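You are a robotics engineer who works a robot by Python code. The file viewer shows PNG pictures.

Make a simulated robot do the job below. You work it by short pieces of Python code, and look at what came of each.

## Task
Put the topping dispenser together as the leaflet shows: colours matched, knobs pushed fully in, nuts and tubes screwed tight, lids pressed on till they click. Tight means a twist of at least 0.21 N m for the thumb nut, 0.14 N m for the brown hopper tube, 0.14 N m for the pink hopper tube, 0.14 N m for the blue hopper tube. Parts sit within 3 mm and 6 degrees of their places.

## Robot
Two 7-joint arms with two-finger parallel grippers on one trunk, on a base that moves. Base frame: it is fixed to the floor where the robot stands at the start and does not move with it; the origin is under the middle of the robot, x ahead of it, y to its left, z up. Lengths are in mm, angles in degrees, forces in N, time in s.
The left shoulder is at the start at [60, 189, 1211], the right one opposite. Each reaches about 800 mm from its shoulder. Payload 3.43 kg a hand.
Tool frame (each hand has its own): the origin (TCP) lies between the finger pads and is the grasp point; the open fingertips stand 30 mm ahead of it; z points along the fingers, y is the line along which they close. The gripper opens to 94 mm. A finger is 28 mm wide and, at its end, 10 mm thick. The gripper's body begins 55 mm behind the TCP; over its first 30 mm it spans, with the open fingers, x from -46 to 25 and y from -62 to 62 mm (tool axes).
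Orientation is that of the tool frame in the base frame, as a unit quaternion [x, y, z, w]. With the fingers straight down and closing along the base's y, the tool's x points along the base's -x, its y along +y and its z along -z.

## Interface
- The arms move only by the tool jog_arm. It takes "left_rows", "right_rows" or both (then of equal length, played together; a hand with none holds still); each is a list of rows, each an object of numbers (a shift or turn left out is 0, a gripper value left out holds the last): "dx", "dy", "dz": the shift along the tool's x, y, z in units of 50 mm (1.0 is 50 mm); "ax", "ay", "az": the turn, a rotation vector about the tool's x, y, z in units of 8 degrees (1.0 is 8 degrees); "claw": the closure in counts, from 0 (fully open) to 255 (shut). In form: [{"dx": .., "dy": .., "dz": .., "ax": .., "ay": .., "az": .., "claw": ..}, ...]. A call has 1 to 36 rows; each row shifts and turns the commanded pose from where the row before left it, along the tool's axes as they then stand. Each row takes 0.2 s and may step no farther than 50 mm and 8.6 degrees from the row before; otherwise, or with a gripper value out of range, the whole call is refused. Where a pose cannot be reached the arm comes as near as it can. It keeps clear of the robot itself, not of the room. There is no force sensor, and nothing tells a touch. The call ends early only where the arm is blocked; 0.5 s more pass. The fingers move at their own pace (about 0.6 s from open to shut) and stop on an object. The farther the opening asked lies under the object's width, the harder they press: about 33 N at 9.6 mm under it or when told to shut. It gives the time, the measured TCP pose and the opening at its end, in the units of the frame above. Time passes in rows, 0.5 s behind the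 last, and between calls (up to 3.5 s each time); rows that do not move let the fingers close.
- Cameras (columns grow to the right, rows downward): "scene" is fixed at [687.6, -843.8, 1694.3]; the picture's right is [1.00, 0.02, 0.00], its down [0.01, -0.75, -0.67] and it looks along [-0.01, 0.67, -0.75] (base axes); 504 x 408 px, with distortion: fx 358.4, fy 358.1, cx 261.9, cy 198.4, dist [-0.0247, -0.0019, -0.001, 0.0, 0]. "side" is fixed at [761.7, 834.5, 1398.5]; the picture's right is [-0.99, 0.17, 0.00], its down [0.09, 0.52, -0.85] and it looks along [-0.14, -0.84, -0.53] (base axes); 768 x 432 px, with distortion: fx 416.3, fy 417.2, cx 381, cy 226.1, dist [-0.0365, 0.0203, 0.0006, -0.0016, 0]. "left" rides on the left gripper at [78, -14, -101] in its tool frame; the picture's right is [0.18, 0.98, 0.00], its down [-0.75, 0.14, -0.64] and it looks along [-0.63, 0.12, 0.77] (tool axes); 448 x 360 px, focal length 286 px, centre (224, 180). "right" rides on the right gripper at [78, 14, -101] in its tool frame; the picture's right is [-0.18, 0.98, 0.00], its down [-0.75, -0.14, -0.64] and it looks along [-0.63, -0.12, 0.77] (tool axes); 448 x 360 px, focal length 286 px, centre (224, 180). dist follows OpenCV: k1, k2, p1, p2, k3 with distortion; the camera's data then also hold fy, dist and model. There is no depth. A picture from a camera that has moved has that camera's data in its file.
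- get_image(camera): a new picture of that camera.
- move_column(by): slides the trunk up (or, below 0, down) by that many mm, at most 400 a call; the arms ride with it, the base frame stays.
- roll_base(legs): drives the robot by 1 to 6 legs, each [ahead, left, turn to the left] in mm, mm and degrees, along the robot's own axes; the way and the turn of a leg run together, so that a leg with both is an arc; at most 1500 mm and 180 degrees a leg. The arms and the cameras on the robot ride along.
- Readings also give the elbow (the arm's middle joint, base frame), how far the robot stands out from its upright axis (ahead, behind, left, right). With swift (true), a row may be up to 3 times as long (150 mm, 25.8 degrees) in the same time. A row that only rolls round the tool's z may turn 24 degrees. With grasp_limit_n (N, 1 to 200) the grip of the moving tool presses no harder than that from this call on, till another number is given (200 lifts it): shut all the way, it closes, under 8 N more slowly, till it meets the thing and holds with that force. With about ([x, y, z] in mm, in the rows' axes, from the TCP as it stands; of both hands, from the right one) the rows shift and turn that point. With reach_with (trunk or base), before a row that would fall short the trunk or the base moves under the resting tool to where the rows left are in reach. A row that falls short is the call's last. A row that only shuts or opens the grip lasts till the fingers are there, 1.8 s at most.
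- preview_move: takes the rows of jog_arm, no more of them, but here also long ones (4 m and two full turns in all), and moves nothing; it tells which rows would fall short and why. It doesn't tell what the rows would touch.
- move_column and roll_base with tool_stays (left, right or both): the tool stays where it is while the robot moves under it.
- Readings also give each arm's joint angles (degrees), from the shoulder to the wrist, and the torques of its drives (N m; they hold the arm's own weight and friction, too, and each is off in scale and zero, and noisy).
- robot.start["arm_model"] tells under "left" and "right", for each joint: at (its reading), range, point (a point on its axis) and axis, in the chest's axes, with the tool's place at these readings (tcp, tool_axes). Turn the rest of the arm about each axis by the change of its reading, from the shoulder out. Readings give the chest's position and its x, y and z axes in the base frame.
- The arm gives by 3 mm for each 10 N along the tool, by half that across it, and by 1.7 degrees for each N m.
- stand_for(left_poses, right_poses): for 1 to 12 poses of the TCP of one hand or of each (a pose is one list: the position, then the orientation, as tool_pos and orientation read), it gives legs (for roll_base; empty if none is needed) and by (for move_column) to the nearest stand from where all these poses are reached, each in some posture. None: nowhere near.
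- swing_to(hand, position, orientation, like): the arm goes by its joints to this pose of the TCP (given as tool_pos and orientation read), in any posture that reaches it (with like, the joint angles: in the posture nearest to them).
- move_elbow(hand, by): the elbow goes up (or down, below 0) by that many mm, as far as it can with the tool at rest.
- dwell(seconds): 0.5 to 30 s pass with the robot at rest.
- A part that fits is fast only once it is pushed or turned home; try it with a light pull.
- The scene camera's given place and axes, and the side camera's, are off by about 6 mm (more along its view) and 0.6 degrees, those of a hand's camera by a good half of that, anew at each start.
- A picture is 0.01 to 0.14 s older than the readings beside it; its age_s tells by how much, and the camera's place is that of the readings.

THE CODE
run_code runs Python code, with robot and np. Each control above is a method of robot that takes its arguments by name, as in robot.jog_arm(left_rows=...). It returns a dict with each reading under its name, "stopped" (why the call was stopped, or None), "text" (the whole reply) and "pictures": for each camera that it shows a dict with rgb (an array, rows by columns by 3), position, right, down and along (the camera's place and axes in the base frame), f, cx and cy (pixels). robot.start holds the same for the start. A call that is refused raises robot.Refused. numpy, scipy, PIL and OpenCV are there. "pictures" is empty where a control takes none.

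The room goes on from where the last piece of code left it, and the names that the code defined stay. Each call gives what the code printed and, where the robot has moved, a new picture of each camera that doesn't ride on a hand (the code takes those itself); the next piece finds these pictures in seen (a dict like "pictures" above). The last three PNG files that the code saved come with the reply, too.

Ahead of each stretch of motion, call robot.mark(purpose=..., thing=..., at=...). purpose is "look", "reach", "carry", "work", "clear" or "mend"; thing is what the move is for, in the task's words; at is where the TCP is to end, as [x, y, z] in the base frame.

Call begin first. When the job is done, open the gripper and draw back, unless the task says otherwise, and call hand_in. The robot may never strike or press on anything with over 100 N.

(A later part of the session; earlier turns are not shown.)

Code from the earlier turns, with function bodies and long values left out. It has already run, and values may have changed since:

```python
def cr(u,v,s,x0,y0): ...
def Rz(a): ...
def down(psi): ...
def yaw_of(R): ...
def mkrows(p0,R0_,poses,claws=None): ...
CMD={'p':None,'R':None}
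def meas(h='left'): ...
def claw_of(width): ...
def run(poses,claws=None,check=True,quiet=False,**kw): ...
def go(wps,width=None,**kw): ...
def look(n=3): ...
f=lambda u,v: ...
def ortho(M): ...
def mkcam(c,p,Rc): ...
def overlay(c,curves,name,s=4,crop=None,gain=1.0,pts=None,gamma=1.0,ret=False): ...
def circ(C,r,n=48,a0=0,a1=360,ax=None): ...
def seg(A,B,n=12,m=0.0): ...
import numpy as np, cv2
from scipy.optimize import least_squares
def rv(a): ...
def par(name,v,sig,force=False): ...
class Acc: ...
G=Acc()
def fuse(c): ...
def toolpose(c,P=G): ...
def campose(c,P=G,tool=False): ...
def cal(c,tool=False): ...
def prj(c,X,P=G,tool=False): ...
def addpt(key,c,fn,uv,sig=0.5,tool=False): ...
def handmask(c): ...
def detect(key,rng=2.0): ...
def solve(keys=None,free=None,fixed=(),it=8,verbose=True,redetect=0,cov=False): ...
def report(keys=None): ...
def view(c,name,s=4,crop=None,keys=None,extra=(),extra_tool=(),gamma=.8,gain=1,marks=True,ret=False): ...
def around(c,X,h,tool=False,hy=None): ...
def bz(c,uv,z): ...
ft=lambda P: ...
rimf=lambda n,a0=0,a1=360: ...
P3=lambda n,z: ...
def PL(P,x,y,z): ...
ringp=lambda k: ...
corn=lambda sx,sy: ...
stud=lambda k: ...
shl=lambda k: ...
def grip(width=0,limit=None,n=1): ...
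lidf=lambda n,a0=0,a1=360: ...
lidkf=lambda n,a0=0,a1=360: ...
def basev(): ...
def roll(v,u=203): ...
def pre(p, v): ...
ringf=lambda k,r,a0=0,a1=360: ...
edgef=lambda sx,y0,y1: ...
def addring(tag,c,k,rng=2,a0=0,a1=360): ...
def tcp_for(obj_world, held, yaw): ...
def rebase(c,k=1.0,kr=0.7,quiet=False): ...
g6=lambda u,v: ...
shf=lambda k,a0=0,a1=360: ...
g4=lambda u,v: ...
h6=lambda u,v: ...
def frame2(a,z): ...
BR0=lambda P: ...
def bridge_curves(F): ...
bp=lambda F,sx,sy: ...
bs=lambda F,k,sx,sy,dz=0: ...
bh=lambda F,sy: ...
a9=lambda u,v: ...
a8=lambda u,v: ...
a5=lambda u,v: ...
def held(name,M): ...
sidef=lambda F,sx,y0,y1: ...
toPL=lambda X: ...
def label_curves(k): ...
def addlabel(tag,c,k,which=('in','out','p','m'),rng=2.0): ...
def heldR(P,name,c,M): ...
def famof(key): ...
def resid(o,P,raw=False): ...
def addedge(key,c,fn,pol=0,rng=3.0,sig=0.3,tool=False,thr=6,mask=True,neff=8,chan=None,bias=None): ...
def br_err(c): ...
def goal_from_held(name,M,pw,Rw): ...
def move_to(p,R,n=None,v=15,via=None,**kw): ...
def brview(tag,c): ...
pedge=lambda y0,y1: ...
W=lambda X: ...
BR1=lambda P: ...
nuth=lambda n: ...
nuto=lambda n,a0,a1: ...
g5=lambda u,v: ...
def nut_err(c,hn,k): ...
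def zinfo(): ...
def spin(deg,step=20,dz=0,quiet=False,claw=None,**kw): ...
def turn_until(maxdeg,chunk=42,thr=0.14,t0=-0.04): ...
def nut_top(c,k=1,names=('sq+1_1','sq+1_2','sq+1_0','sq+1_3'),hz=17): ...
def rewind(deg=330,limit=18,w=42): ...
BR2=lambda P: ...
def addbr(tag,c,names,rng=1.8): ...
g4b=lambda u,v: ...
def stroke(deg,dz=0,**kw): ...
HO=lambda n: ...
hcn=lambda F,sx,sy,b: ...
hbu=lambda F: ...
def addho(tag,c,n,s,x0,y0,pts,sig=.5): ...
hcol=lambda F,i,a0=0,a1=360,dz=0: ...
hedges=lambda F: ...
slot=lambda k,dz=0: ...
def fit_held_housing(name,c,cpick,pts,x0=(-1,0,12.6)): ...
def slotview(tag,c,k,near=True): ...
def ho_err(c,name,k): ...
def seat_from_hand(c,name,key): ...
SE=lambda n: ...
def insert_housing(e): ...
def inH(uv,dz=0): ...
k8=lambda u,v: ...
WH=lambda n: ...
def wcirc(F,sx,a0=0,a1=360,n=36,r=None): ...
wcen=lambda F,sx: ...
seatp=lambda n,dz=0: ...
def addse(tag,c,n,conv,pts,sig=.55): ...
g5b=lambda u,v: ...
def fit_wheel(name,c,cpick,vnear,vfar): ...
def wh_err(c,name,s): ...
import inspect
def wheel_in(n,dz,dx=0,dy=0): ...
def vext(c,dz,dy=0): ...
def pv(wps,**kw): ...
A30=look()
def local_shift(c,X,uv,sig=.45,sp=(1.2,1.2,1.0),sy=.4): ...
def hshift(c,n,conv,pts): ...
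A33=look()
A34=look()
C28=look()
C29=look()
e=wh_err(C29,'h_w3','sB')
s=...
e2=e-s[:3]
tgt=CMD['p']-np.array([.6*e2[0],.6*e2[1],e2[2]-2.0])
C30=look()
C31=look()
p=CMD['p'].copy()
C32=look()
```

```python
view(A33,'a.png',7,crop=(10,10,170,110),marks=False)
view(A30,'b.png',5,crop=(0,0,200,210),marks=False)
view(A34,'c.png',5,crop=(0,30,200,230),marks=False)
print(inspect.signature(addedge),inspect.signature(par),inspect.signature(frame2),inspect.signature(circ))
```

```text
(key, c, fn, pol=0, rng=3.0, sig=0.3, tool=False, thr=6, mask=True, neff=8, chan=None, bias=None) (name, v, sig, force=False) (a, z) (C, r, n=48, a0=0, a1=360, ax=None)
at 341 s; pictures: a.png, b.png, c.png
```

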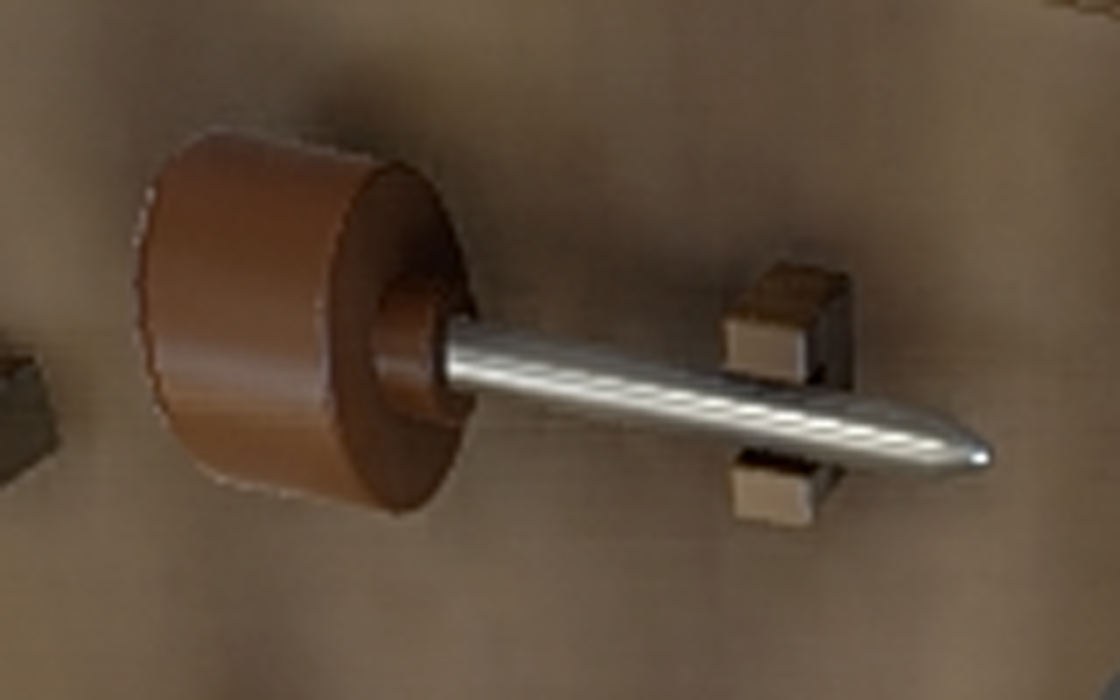

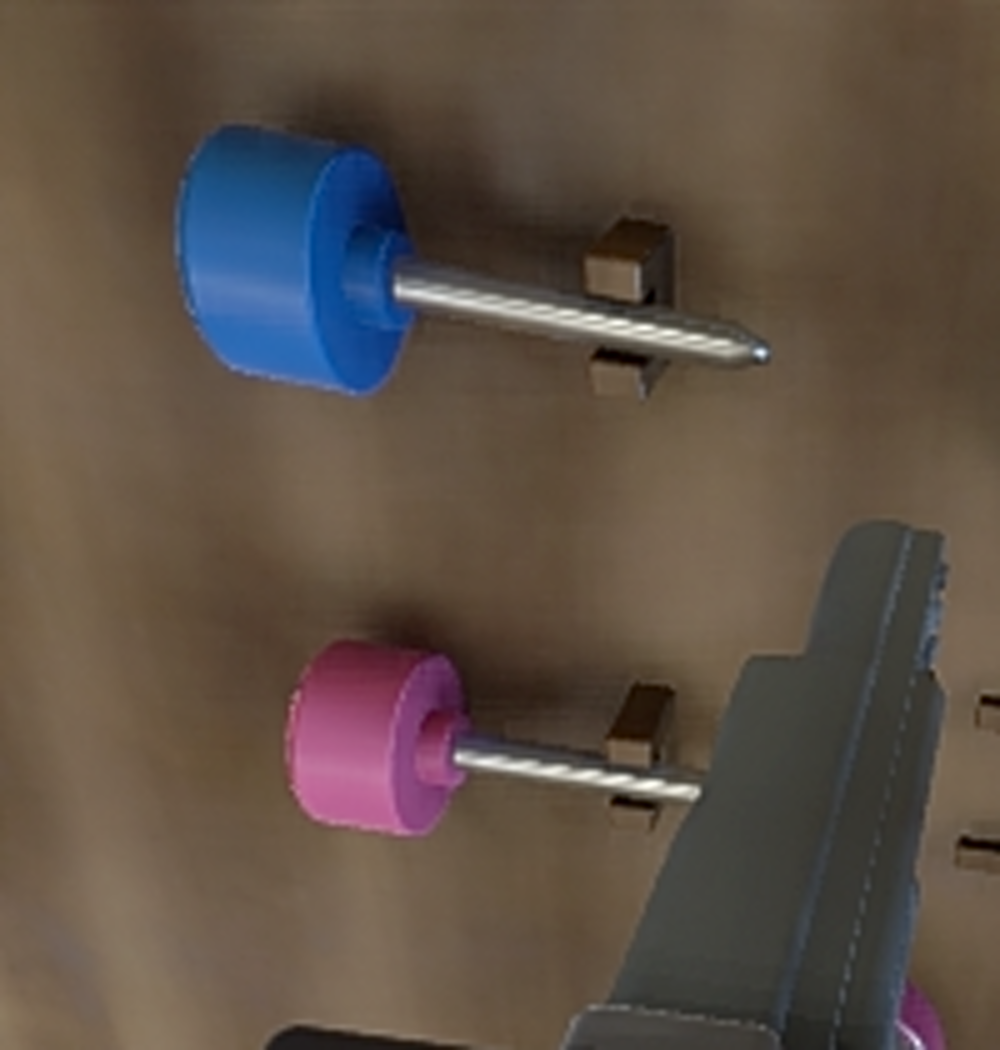

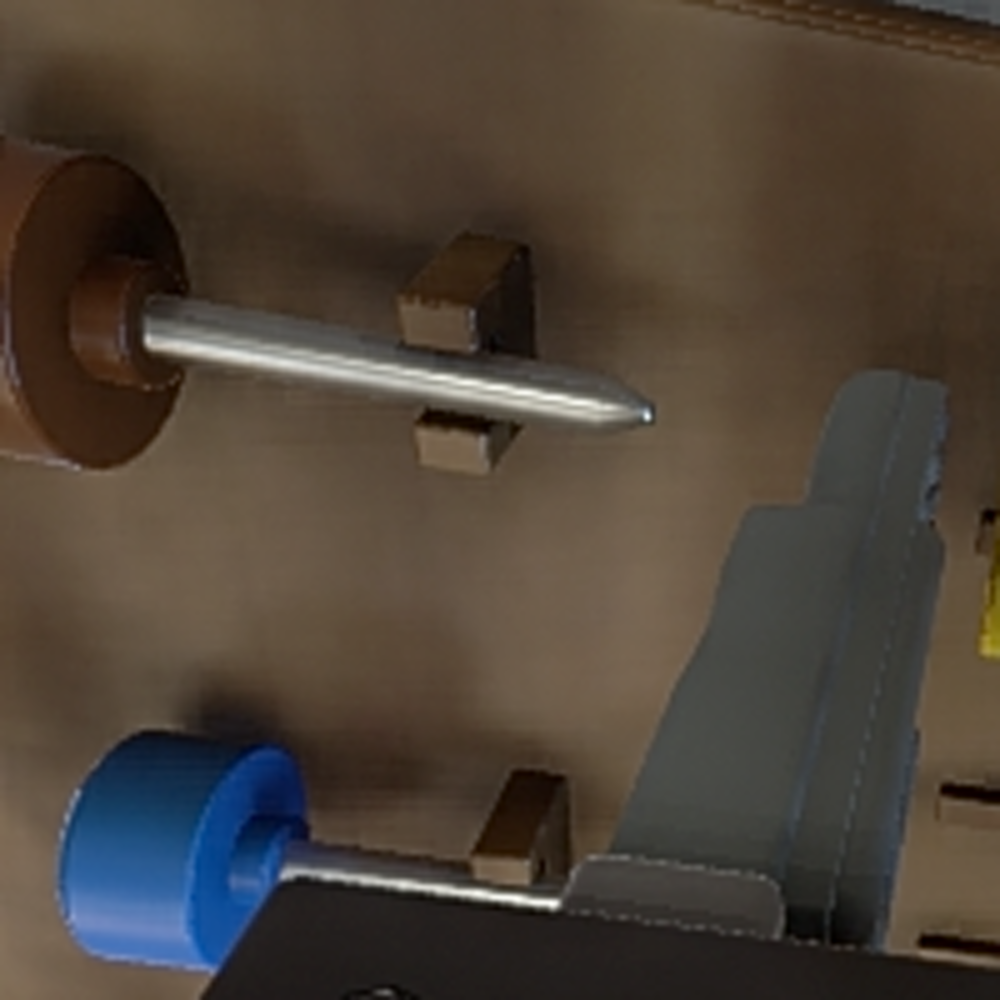

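```python
def ring(o,Rm,x,r,n=180):
    t=np.linspace(0,2*np.pi,n,endpoint=False); return o+np.stack([np.full(n,x),r*np.cos(t),r*np.sin(t)],1)@Rm.T
def dcurve(uvc,p,closed=True):
    a=uvc; b=np.roll(uvc,-1,0)
    if not closed: a=a[:-1]; b=b[:-1]
    d=b-a; t=np.clip(((p-a)*d).sum(1)/((d*d).sum(1)+1e-12),0,1); q=a+t[:,None]*d; i=np.argmin(((q-p)**2).sum(1))
    n=np.array([-d[i,1],d[i,0]]); n/=np.linalg.norm(n)+1e-12
    return np.sign((p-q[i])@n)*np.linalg.norm(p-q[i])
KO=[]
def ko(c,k,conv,**d):
    for kind,pts in d.items():
        for p in pts: KO.append((c,k,kind,np.array(conv(*p),float)))
ko(A33,'C',lambda u,v:cr(u,v,7,10,10),i=[(400,162),(328,300),(400,514),(470,290),(345,460),(450,470),(345,205),(445,215)],o=[(138,275),(160,175),(160,410),(215,130),(220,478)],b=[(437,340),(455,424),(455,290)],bb=[(374,340)],t=[(992,457)],s=[(470,320),(880,402),(470,383),(880,468)])
ko(A30,'B',lambda u,v:cr(u,v,5,0,0),i=[(360,148),(310,255),(355,394),(412,270)],o=[(178,235),(200,150),(200,340)],t=[(772,354)])
ko(A30,'P',lambda u,v:cr(u,v,5,0,0),i=[(440,653),(392,770),(415,835),(468,710)],o=[(286,745),(310,668),(305,805)],s=[(480,738),(480,772),(690,768),(690,803)])
ko(A34,'C',lambda u,v:cr(u,v,5,0,30),i=[(88,153),(8,310),(90,470),(187,290)],b=[(125,320),(150,388),(150,262)],bb=[(70,320)],t=[(655,413)],s=[(170,296),(170,357),(570,366),(570,431)])
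ko(A34,'B',lambda u,v:cr(u,v,5,0,30),i=[(270,745),(190,890),(305,800)],o=[(60,860),(100,760),(75,935)])
def kres(c,o,Rm,D,kind,uv,tool=False):
    R_,L_,rb,lb,lt,rs=D
    P_=lambda X:prj(c,X,tool=tool)
    if kind=='t': return list(P_(np.array([o+Rm[:,0]*lt]))[0]-uv)
    if kind=='s':
        C=cal(c,tool=tool)['position'] if isinstance(cal(c,tool=tool),dict) else None
        a=Rm[:,0]; w=C-o; w-=a*(a@w); dist=np.linalg.norm(w); w/=dist; n=np.cross(a,w); s_=rs/dist
        best=None
        for sg in(1,-1):
            off=rs*(s_*w+sg*np.sqrt(1-s_*s_)*n); d=dcurve(P_(np.array([o+off-a*5,o+off+a*lt])),uv,False)
            if best is None or abs(d)<abs(best): best=d
        return [best]
    x,r={'i':(0,R_),'o':(-L_,R_),'b':(lb,rb),'bb':(0,rb)}[kind]
    return [dcurve(P_(ring(o,Rm,x,r)),uv)]
print(type(cal(A33)))
vs=[A30,A33,A34]
def unpack(x):
    K={k:x[3*i:3*i+3] for i,k in enumerate('PBC')}; return K,x[9],x[10:16],{v['id']:x[16+3*i:19+3*i] for i,v in enumerate(vs)}
def f_(x):
    K,z,D,S=unpack(x); r=[]
    for c,k,kind,uv in KO: r+=[q/.5 for q in kres(c,np.r_[K[k][:2],z]+S[c['id']],Rz(K[k][2]),D,kind,uv)]
    return np.r_[r,x[16:]/.6,(z-830.3-D[0])/.7,[(K[k][2]-11.3)/1.5 for k in 'PBC']]
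x0=np.r_[643,257.5,11.3,627,336,11.3,611,414.5,11.3,847,17,18,7,5,55,3,np.zeros(9)]
r=least_squares(f_,x0); K,kz,KD,S=unpack(r.x); print(K,kz,KD,S,np.sqrt((r.fun**2).mean()))
```

```text
<class 'dict'>
{'P': array([641.54, 258.32,  11.43]), 'B': array([625.85, 336.38,  11.44]), 'C': array([610.1 , 414.96,  11.05])} 846.2423628528951 [15.96 15.82  6.65  5.5  56.33  3.14] {82: array([0.18, 0.06, 0.2 ]), 90: array([ 0.2 , -0.43, -0.16]), 91: array([-0.39,  0.38, -0.05])} 0.6902563035354633
at 341 s; pictures: none, as the robot has not moved
```

```python
def ori(yaw,tilt=0): return Rz(yaw)@rv([0,-tilt,0])@down(0)
def tilt_of(R): 
    z=Rz(-yaw_of(R))@R[:,2]; return np.degrees(np.arctan2(z[0],-z[2]))
def path2(wps,v=42,w=7.4,blend=40,vend=None):
    k=v/w; t0=tilt_of(CMD['R'])
    pts=[np.r_[CMD['p'],CMD['yaw']*k,t0*k]]+[np.r_[np.array(p,float),y*k,t*k] for p,y,t in wps]
    dense=[pts[0]]
    for i in range(1,len(pts)-1):
        a,b,c=pts[i-1],pts[i],pts[i+1]; la,lc=np.linalg.norm(b-a),np.linalg.norm(c-b); ra,rc=min(blend,la*.5),min(blend,lc*.5)
        A=b+(a-b)/la*ra; C=b+(c-b)/lc*rc
        for t in np.linspace(0,1,12): dense.append((1-t)**2*A+2*t*(1-t)*b+t*t*C)
    dense.append(pts[-1]); dense=np.array(dense); d=np.diff(dense,axis=0)
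    sg=np.maximum(np.linalg.norm(d[:,:3],axis=1),np.linalg.norm(d[:,3:],axis=1))+1e-9; s=np.r_[0,np.cumsum(sg)]; ve=vend or v*.3; n=1
    while True:
        i=np.arange(n); prof=np.minimum(np.minimum(v,v*0.35*(i+1)),ve*(1+1.0*(n-1-i)))
        if prof.sum()>=s[-1]: break
        n+=1
    ss=np.cumsum(prof)/prof.sum()*s[-1]; out=np.stack([np.interp(ss,s,dense[:,j]) for j in range(5)],1)
    return [(o[:3],ori(o[3]/k,o[4]/k)) for o in out]
def go2(wps,width=None,**kw):
    pk={k:kw.pop(k) for k in ('v','w','blend','vend') if k in kw}
    ps=path2(wps,**pk); cl=None if width is None else [claw_of(width)]+[None]*(len(ps)-1)
    y0=CMD['yaw']; CMD['yaw']=wps[-1][1]
    try: return run(ps,cl,**kw)
    except RuntimeError as ex:
        if str(ex)=='reach': CMD['yaw']=y0
        raise
def pv2(wps,**kw):
    ps=path2(wps,**kw); rows=mkrows(CMD['p'],CMD['R'],ps,None); t=robot.preview_move(left_rows=rows[:36])['text']; return len(rows),t[:300]
TL=12; yk=11.3
def kgrasp(k): return np.r_[K[k][:2],kz]+Rz(yk)@np.array([-13,0,0.])-21*ori(yk,TL)[:,2]
def kplace(n,gap): # TCP with the boss 'gap' mm short of the housing's face
    return SE(n)(G)(-G['hoD'][0]-gap-KD[3]-13,0,-G['hoBz'])-21*ori(G[n][2],TL)[:,2]
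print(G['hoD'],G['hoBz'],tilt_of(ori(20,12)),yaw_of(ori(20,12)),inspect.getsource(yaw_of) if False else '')
for k,vs_ in (('P',(0,30,60)),('B',(80,110,140)),('C',(160,190,220))):
    for v_ in vs_:
        g=pre(kgrasp(k),v_); print(k,v_,pv2([([660,-250,1060],-40,6),(g+[0,0,150],yk,TL),(g,yk,TL)],blend=80))
for n,vs_ in (('sP',(60,30,0)),('sB',(-40,-80)),('sC',(150,120,90))):
    for v_ in vs_:
        g=pre(kplace(n,60),v_); print(n,v_,pv2([(g+[0,0,50],7,TL),(g,7,TL),(pre(kplace(n,-4),v_),7,TL)],blend=10))
```

```text
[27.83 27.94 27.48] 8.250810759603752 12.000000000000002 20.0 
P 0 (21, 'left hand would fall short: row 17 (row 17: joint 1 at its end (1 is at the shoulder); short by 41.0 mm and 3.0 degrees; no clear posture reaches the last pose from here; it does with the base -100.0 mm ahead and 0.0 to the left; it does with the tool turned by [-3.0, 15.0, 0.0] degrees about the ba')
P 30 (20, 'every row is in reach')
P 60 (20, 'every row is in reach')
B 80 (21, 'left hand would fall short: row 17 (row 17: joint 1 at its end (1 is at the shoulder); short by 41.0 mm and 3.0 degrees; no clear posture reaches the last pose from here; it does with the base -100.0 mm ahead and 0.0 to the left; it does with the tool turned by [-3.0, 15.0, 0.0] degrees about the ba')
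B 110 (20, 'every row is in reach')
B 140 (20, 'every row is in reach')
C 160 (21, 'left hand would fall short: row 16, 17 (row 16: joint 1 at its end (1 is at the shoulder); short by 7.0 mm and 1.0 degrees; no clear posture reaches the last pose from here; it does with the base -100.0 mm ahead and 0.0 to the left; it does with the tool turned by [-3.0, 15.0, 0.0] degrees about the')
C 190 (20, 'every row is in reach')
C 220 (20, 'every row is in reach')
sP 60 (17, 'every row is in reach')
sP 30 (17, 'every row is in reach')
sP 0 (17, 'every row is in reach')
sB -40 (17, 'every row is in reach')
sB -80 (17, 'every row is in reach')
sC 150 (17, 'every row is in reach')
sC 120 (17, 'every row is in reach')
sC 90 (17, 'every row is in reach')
at 341 s; pictures: scene, side
```

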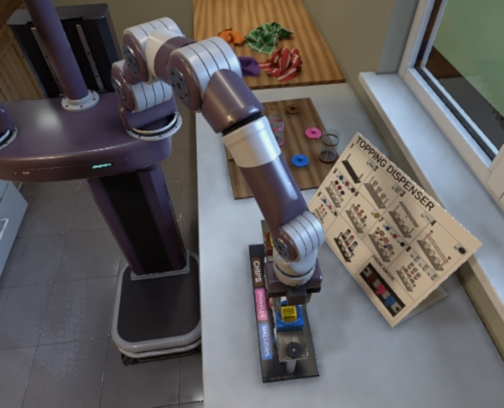

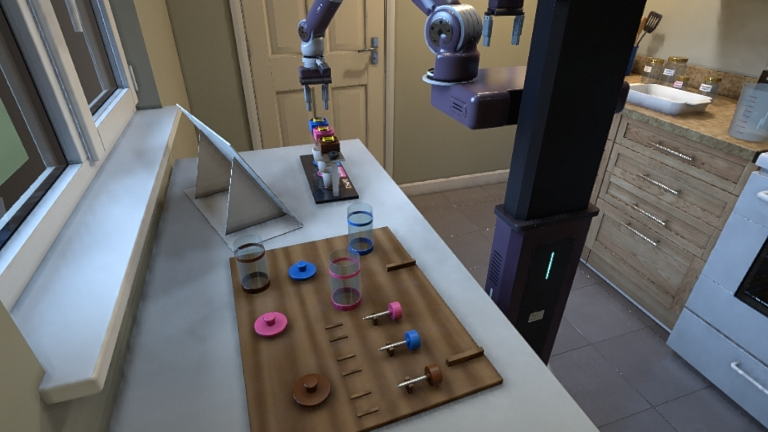

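```python
g=kgrasp('P')
robot.mark(purpose='reach',thing='pink knob',at=[float(x) for x in g])
roll(36)
go2([([705,-120,1052],-50,2),([650,150,1030],0,9),(g+[0,0,110],yk,TL),(g+[0,0,50],yk,TL)],width=50,blend=70)
A40=look()
def kcurves(o,Rm):
    return [ring(o,Rm,0,KD[0],36),ring(o,Rm,-KD[1],KD[0],36),ring(o,Rm,KD[3],KD[2],18),np.array([o+Rm[:,0]*x for x in np.linspace(KD[3],KD[4],8)])]
view(A40,'a.png',4,crop=(100,30,340,270),marks=False,extra=kcurves(np.r_[K['P'][:2],kz],Rz(yk)))
```

```text
t 343.4 rolled [-196.3, -2.7, 0.0] base uv [200.69  41.48] -80.9 cmd [ 701.43 -335.55 1052.  ] -82.72 zread 1049.8 1051.3631280398172 w 43.9
t 348.3 cmd [624.51 254.92 916.78] 11.30 | read-cmd [-0.81 -0.82  0.02] fk-cmd [-0.46 -0.69 -1.06] rot [-0.03  0.12 -0.11] [-0.   -0.   -0.01] w 49.9
    q [127.2, 12.7, 93.4, 58.4, 50.9, 8.8, -85.1] tau [-0.24, -9.79, -8.3, -2.09, 0.12, -0.12, 0.0] chest [191.2, 68.7, 1290.0]
view 98 cam in cmd frame [  76.15  -14.39 -100.96]
at 348 s; pictures: scene, side, a.png
```

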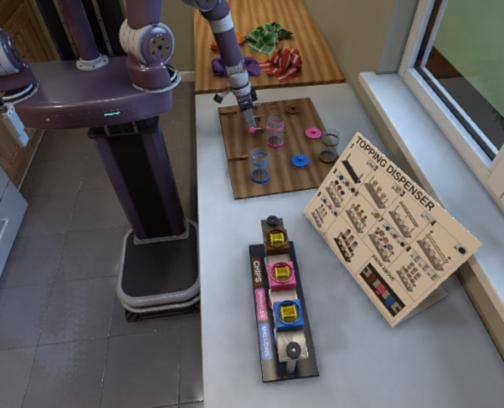

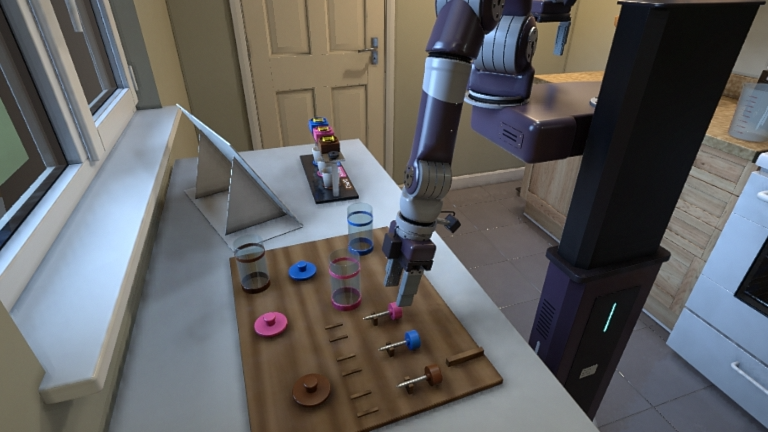

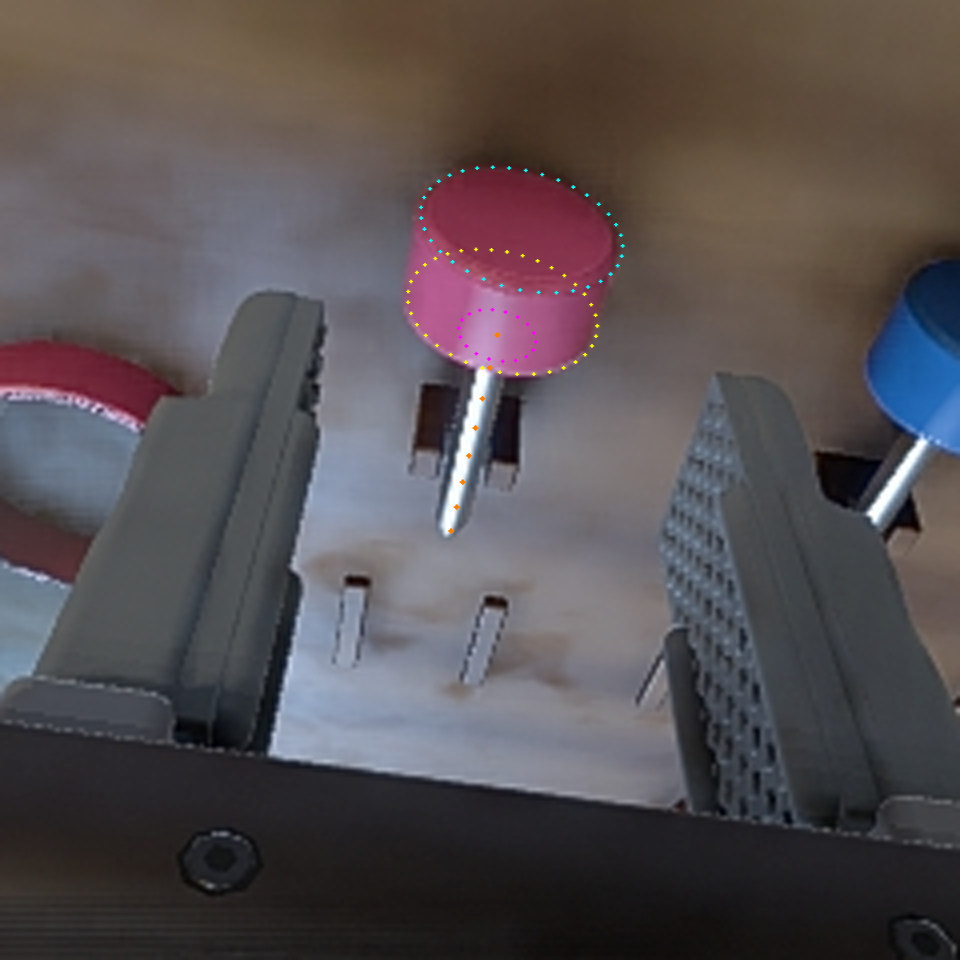

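```python
rebase(A40,.6,.5)
g2=g+Rz(yk)@np.array([0,-.4,0])
go2([(g2,yk,TL)],v=20,vend=5)
A41=look(); tp,tR=toolpose(A41); print(tp-g, tR.T@(np.r_[K['P'][:2],kz]-tp))
view(A41,'a.png',4,crop=(100,30,340,270),marks=False,extra=kcurves(np.r_[K['P'][:2],kz],Rz(yk)))
```

```text
rebase [ 0.35 -0.56 -0.21] [ 0.04  0.05 -0.06]
t 349.8 cmd [624.59 254.52 866.78] 11.30 | read-cmd [-0.99  0.18 -0.88] fk-cmd [-1.1   1.13 -0.43] rot [-0.03  0.12 -0.11] [-0.11  0.15 -0.08] w 49.9
    q [127.5, 25.7, 94.4, 46.9, 64.4, 7.6, -99.1] tau [0.35, -10.67, -7.06, -2.37, 0.07, 0.03, -0.08] chest [192.3, 69.7, 1289.3]
view 99 cam in cmd frame [  77.29  -11.44 -100.48]
[-0.44  0.84 -0.79] [-13.2   -0.88  22.96]
at 350 s; pictures: scene, side, a.png
```

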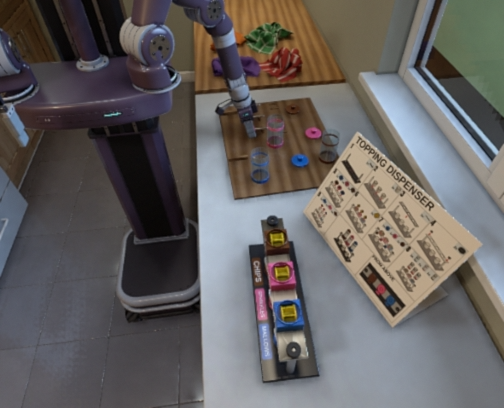

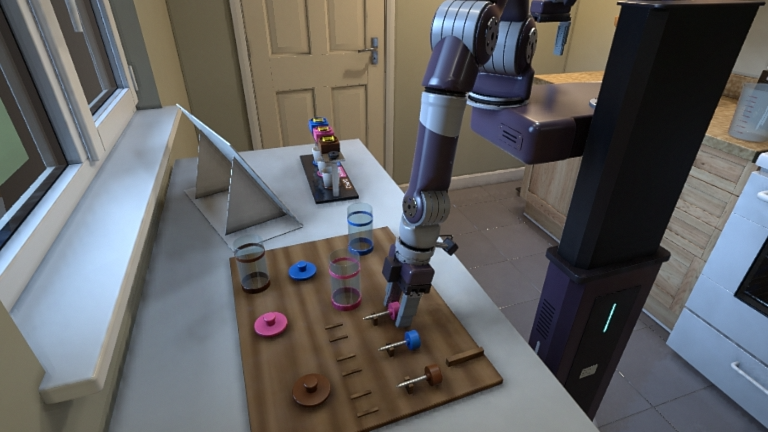

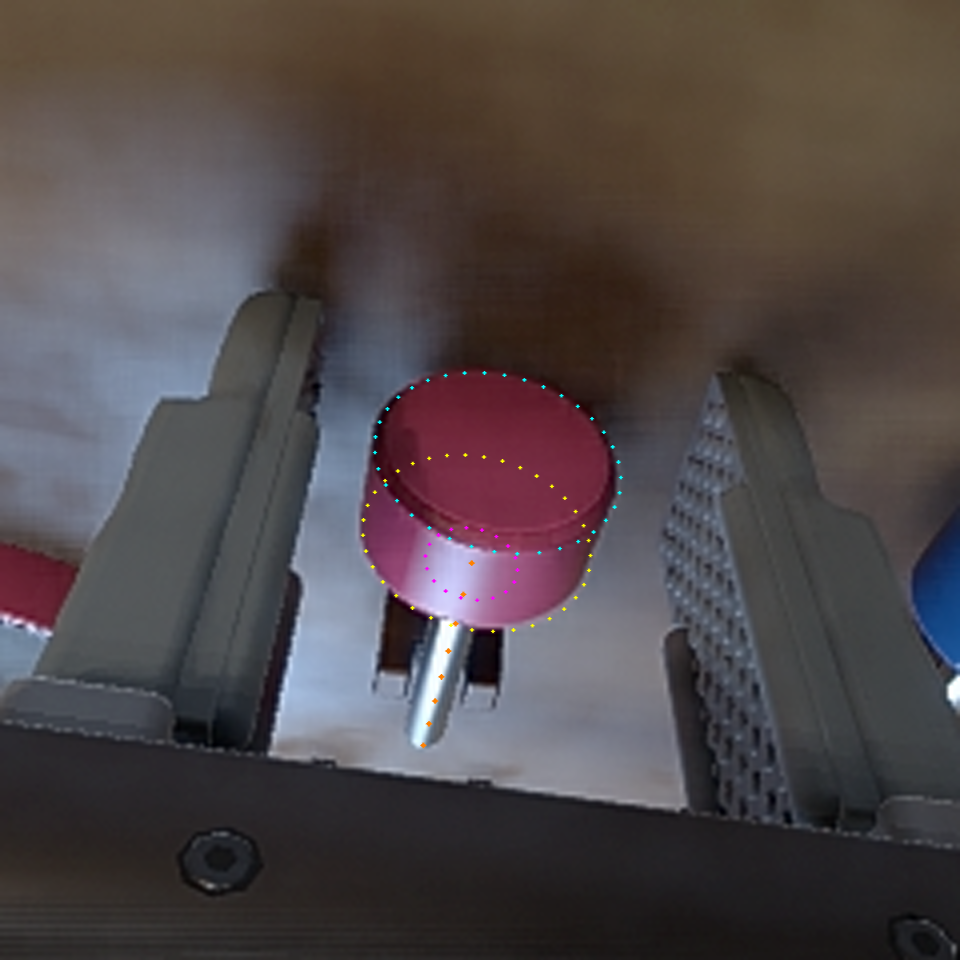

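```python
grip(0,28)
A42=look()
robot.mark(purpose='carry',thing='pink knob to the pink housing',at=[float(x) for x in kplace('sP',60)])
go2([(CMD['p']+[0,0,60],yk,TL)],v=25,vend=20)
A43=look()
view(A42,'a.png',6,crop=(160,100,290,240),marks=False,extra=kcurves(np.r_[K['P'][:2],kz],Rz(yk)))
view(A43,'b.png',7,crop=(160,100,290,240),marks=False)
```

```text
t 351.0 cmd [624.59 254.52 866.78] 11.30 | read-cmd [-1.29  0.28 -0.48] fk-cmd [-1.5   1.65  0.04] rot [0.06 0.24 0.02] [-0.18  0.26 -0.07] w 30.6
    q [127.6, 25.8, 93.9, 47.4, 64.1, 7.6, -98.9] tau [0.16, -10.42, -7.4, -1.82, 0.04, -0.01, -0.01] chest [192.3, 69.7, 1289.3]
view 100 cam in cmd frame [  76.84  -11.75 -102.43]
t 352.3 cmd [624.59 254.52 926.78] 11.30 | read-cmd [-0.69 -0.12 -0.48] fk-cmd [-0.82  1.18  0.11] rot [ 0.19  0.14 -0.09] [0.08 0.1  0.1 ] w 30.6
    q [127.3, 15.0, 84.8, 67.9, 70.4, 7.1, -104.8] tau [0.18, -10.14, -8.09, -2.34, 0.14, 0.05, -0.07] chest [191.9, 69.7, 1292.1]
view 101 cam in cmd frame [  76.81  -14.18 -100.48]
at 352 s; pictures: scene, side, a.png, b.png
```

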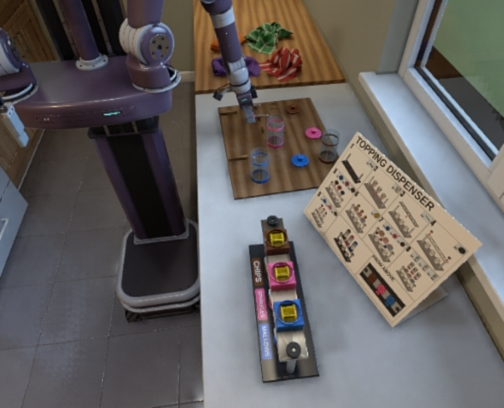

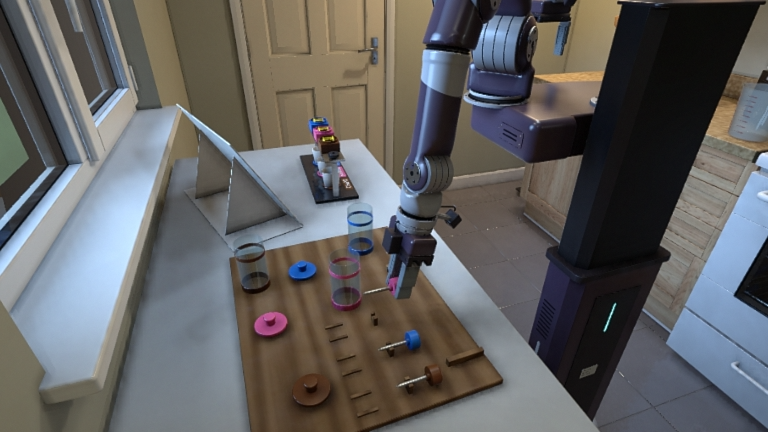

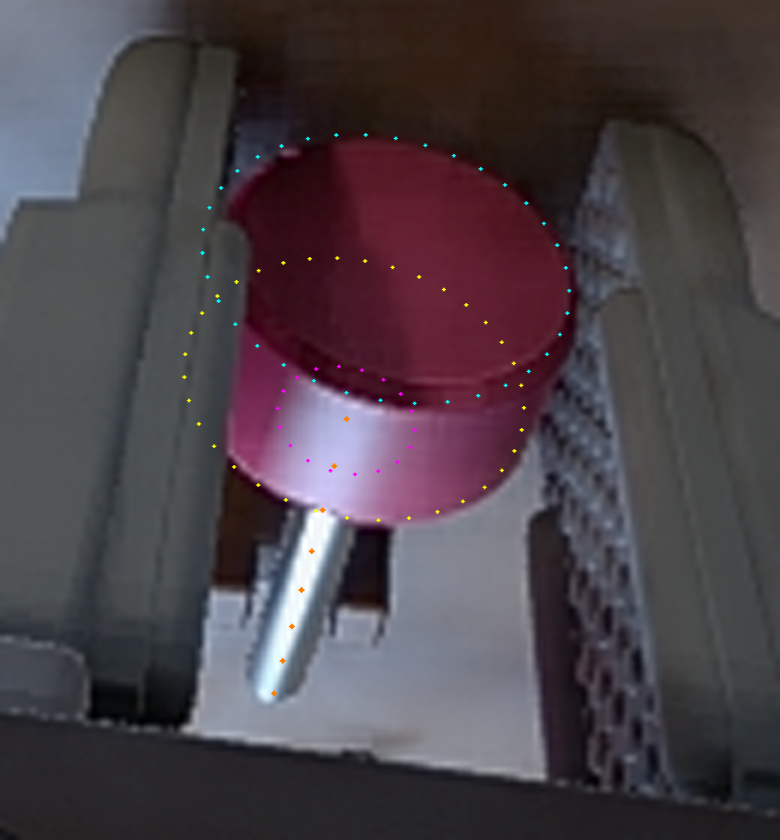

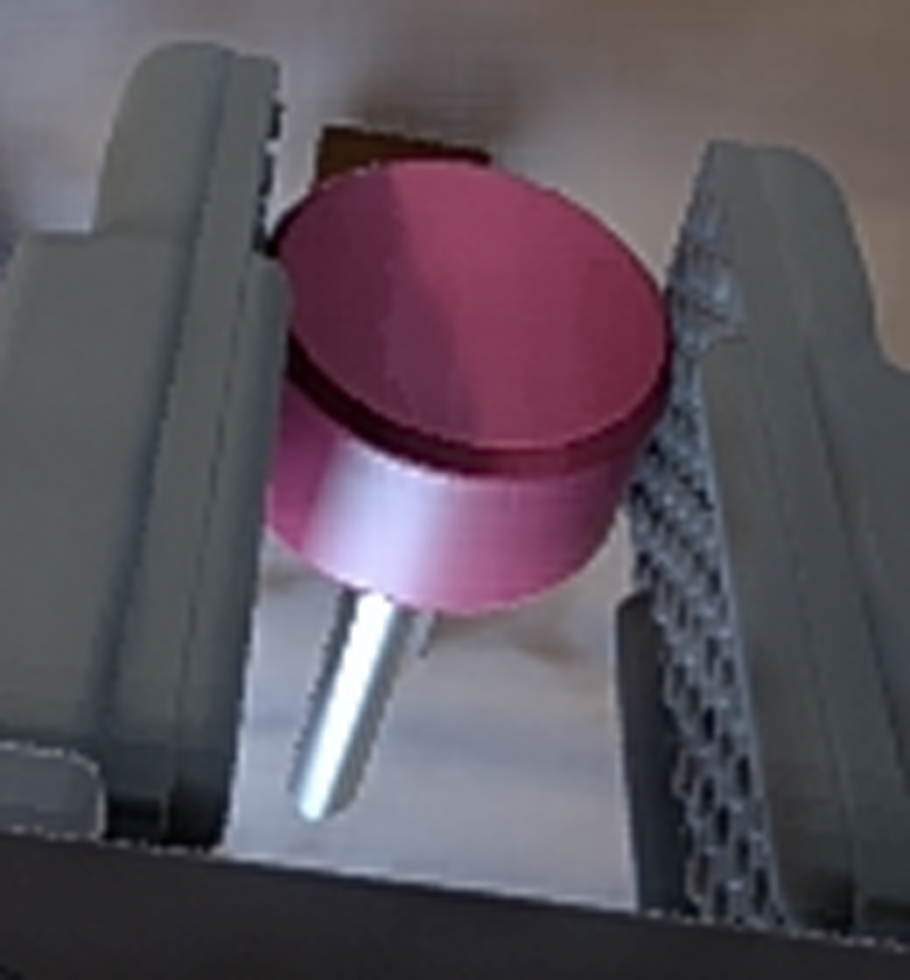

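```python
HK={}
def fit_knob(k,c,cpick,conv,**d):
    tp,tR=toolpose(cpick); o0=tR.T@(np.r_[K[k][:2],kz]-tp); o0[1]=0; M0=ori(0,TL).T
    def un(x): return x[:3],M0@Rz(x[3])@rv([0,x[4],0])
    def f_(x):
        o,Rm=un(x); r=[]
        for kind,pts in d.items():
            for p in pts: r+=[q/(.7 if kind=='t' else .5) for q in kres(c,o,Rm,KD,kind,np.array(conv(*p),float),tool=True)]
        return np.r_[r,(x[:3]-o0)/[.8,.4,.7],x[3]/1.,x[4]/.7]
    r=least_squares(f_,np.r_[o0,0,0]); print('held',r.x,'prior',o0,'rms',np.sqrt((r.fun**2).mean())); HK[k]=un(r.x); return r
r=fit_knob('P',A43,A42,lambda u,v:cr(u,v,7,160,100),o=[(470,476),(560,468),(400,458),(330,415),(630,435),(440,158),(560,195),(340,182),(645,270),(672,340)],i=[(450,613),(540,590),(350,585),(290,545),(600,535)],t=[(313,820)],s=[(342,595),(293,775),(418,615),(358,790)])
print(r.fun.round(1))
view(A43,'b.png',7,crop=(160,100,290,240),marks=False,extra_tool=kcurves(*HK['P']))
```

```text
held [-13.79  -0.16  24.22  -0.91  -0.64] prior [-13.28   0.    23.92] rms 0.9640100683872311
[-1.2  0.1 -1.   0.5  0.5 -1.4 -0.7  2.   0.3  0.6 -0.9  0.8  0.8  1.6  1.3  0.9 -1.5  0.6  0.6 -1.4 -0.3 -0.6 -0.4  0.4 -0.9 -0.9]
at 352 s; pictures: b.png
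```

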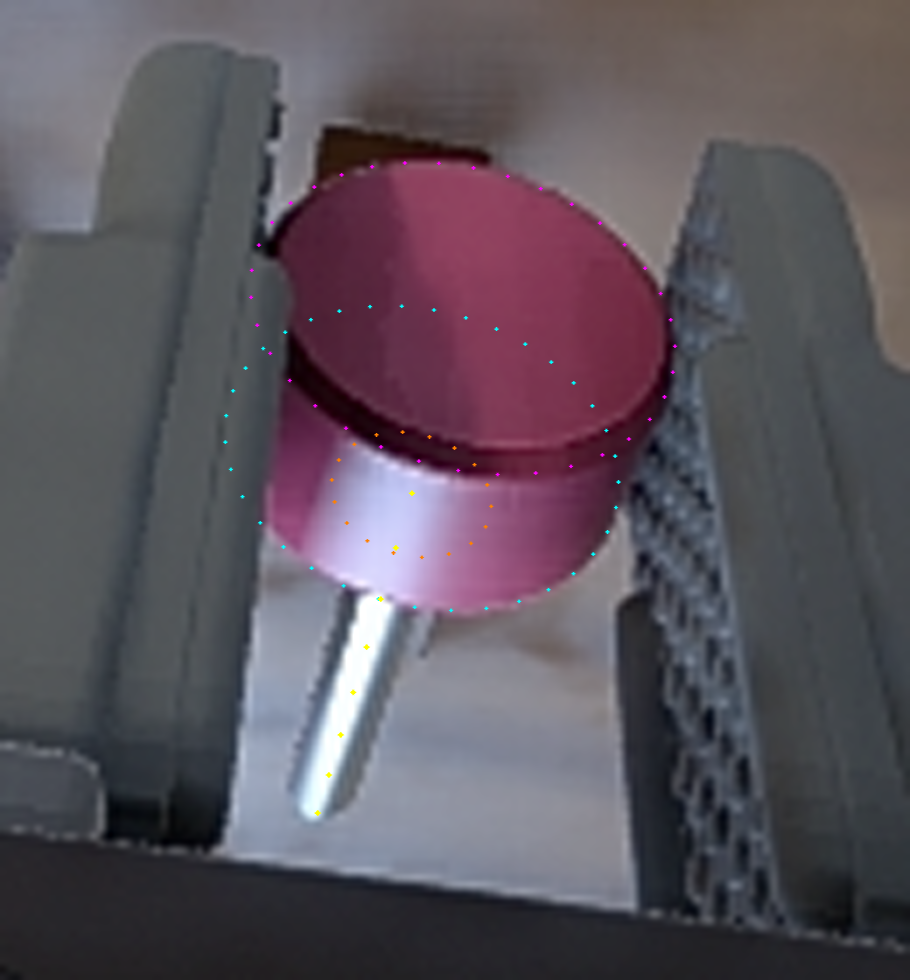

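```python
def kgoal(k,n,gap,lat=(0,0)):
    o,Rm=HK[k]; Rt=Rz(G[n][2])@Rm.T; ow=SE(n)(G)(-G['hoD'][0]-gap-KD[3],lat[0],-G['hoBz']+lat[1]); return ow-Rt@o,Rt
pg,Rg=kgoal('P','sP',63); yg,tg=yaw_of(Rg),tilt_of(Rg); print(pg,yg,tg)
go2([([640,250,1025],yk,TL),([715,40,1045],10,TL),([690,-180,1045],9,TL),([615,-400,1045],yg,tg),(pg+[0,0,30],yg,tg),(pg,yg,tg)],blend=70,vend=8)
C40=look()
def kerr(c,k,n,sh=np.zeros(3)):
    o,Rm=HK[k]; p,R=toolpose(c); Hm=Rz(G[n][2]); b=SE(n)(G)(-G['hoD'][0],0,-G['hoBz'])+sh
    tip=Hm.T@(p+R@(o+Rm[:,0]*KD[4])-b); boss=Hm.T@(p+R@(o+Rm[:,0]*KD[3])-b); print('tip',tip,'boss',boss); return tip,boss
kerr(C40,'P','sP')
def bring(n,r): return np.array([SE(n)(G)(-G['hoD'][0],r*np.cos(a),-G['hoBz']+r*np.sin(a)) for a in np.radians(np.arange(0,360,30.))])
view(C40,'a.png',3,marks=False,extra=hedges(SE('sP'))+[bring('sP',3.7)])
view(C40,'b.png',8,crop=(150,160,270,250),marks=False,extra=hedges(SE('sP'))+[bring('sP',3.7)])
```

```text
[ 611.15 -449.77  990.26] 7.913047896667842 11.363100765816155
t 358.1 cmd [ 611.15 -449.77  990.26] 7.91 | read-cmd [ 0.25 -0.83 -0.06] fk-cmd [ 0.9  -0.   -0.03] rot [-0.    0.09  0.15] [0.12 0.07 0.08] w 30.5
    q [11.2, 75.8, -8.9, 68.8, 163.7, -43.1, -90.6] tau [0.02, -19.3, -10.59, -4.2, -0.01, -0.13, -0.08] chest [193.2, 66.3, 1291.3]
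view 102 cam in cmd frame [ 75.49 -14.57 -99.66]
tip [-10.89  -0.34  -0.6 ] boss [-61.72  -0.42  -0.54]
at 358 s; pictures: scene, side, a.png, b.png
```

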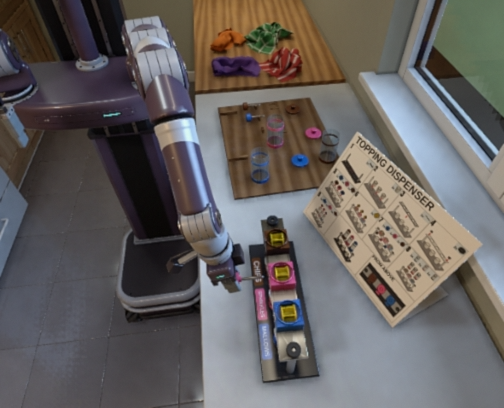

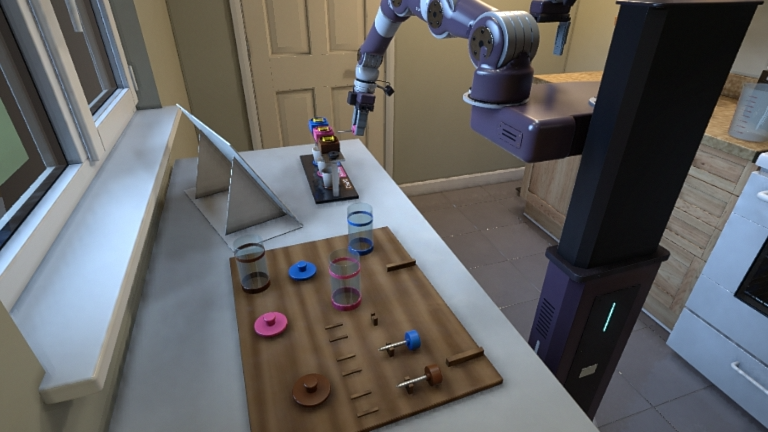

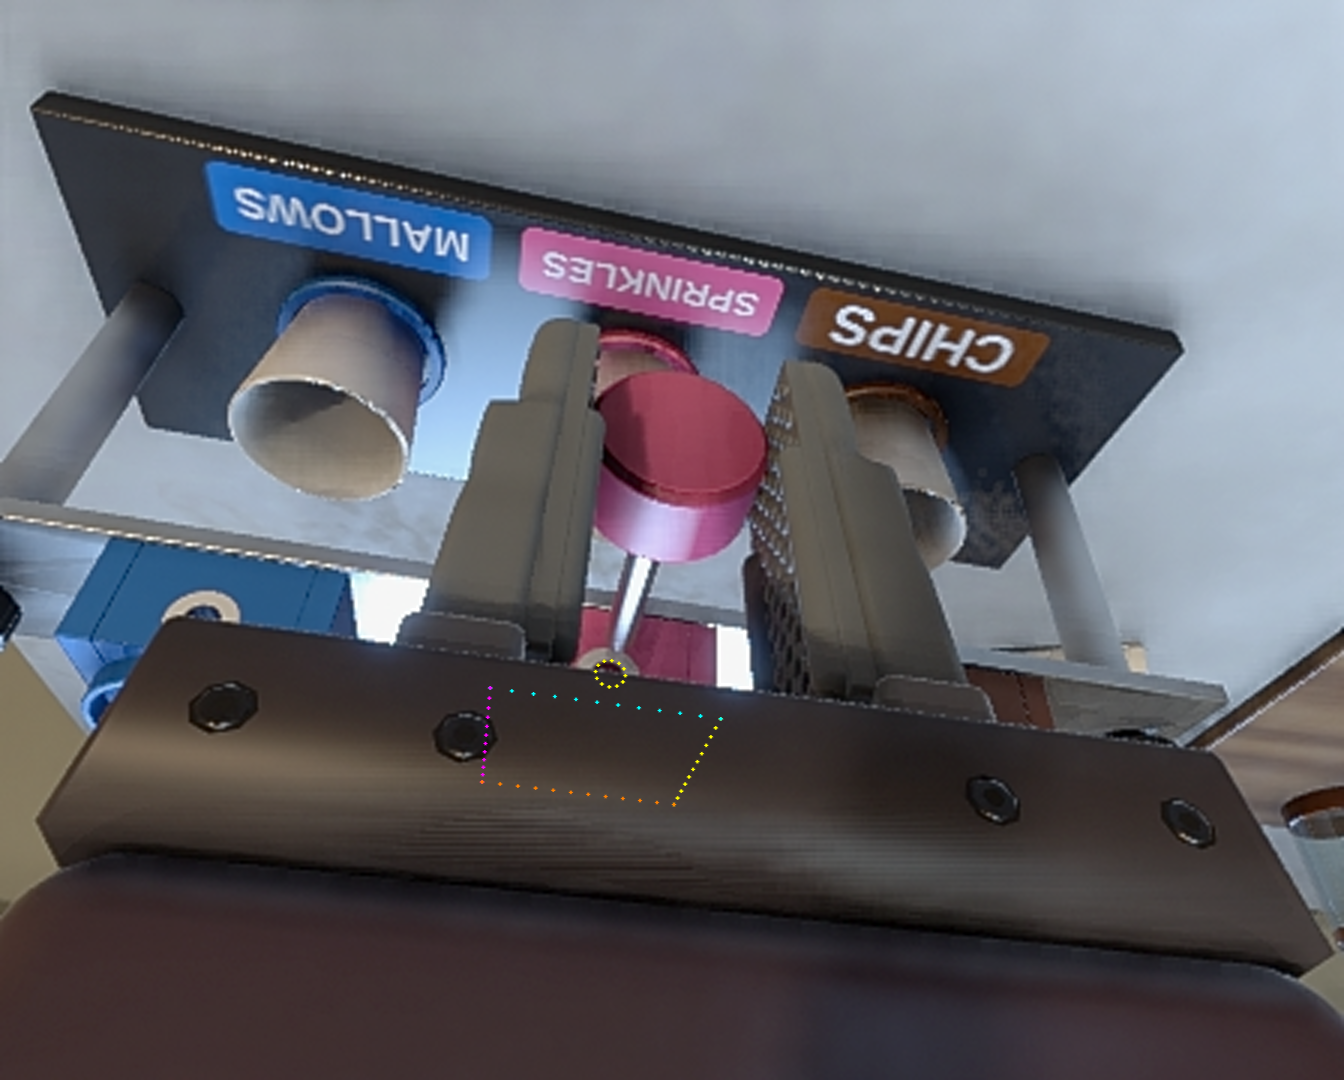

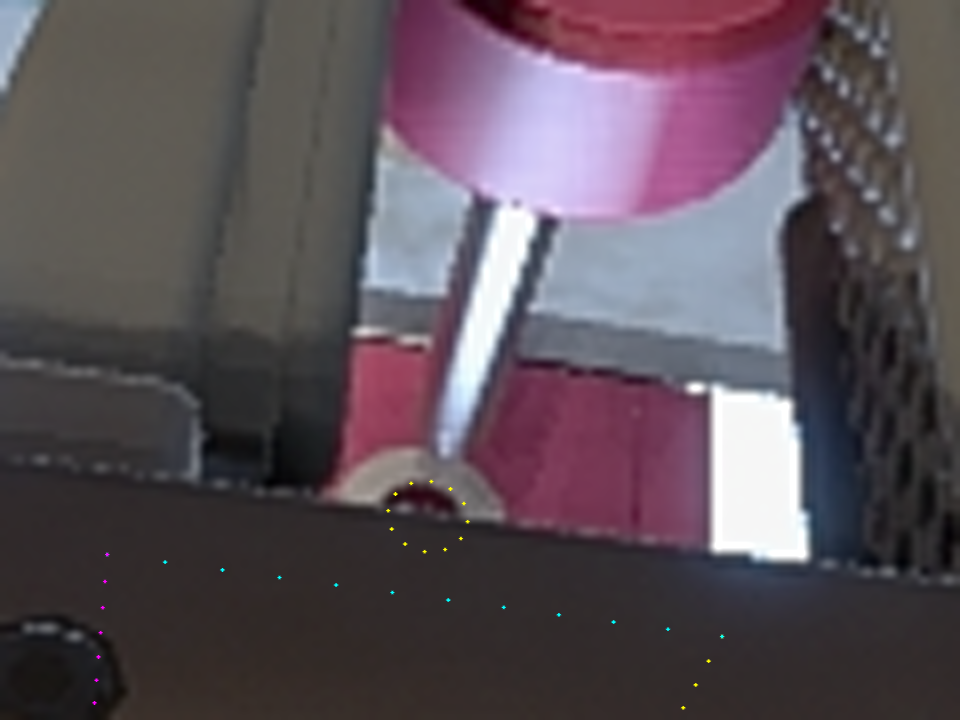

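```python
robot.mark(purpose='work',thing='pink knob pushed into the pink housing',at=[float(x) for x in kgoal('P','sP',0)[0]])
Hm=Rz(G['sP'][2])
move_to(CMD['p']+Hm@np.array([21.7,-.1,.4]),CMD['R'],v=6)
C41=look(); kerr(C41,'P','sP')
view(C41,'a.png',3,marks=False,extra=hedges(SE('sP'))+[bring('sP',3.7),bring('sB',3.7)])
view(C41,'b.png',8,crop=(150,150,270,240),marks=False,extra=hedges(SE('sP'))+[bring('sP',3.7)])
```

```text
t 359.8 cmd [ 632.7  -447.23  990.66] 7.91 | read-cmd [ 1.1   0.73 -1.66] fk-cmd [ 1.39 -0.26  1.23] rot [0.11 0.1  0.16] [0.01 0.07 0.18] w 30.5
    q [13.5, 76.8, -9.3, 66.6, 164.2, -44.1, -93.4] tau [0.23, -19.93, -10.86, -4.32, -0.01, -0.12, -0.07] chest [193.3, 66.3, 1291.3]
view 103 cam in cmd frame [  75.42  -14.61 -100.26]
tip [11.28  0.15 -0.35] boss [-39.55   0.02  -0.29]
at 360 s; pictures: scene, side, a.png, b.png
```

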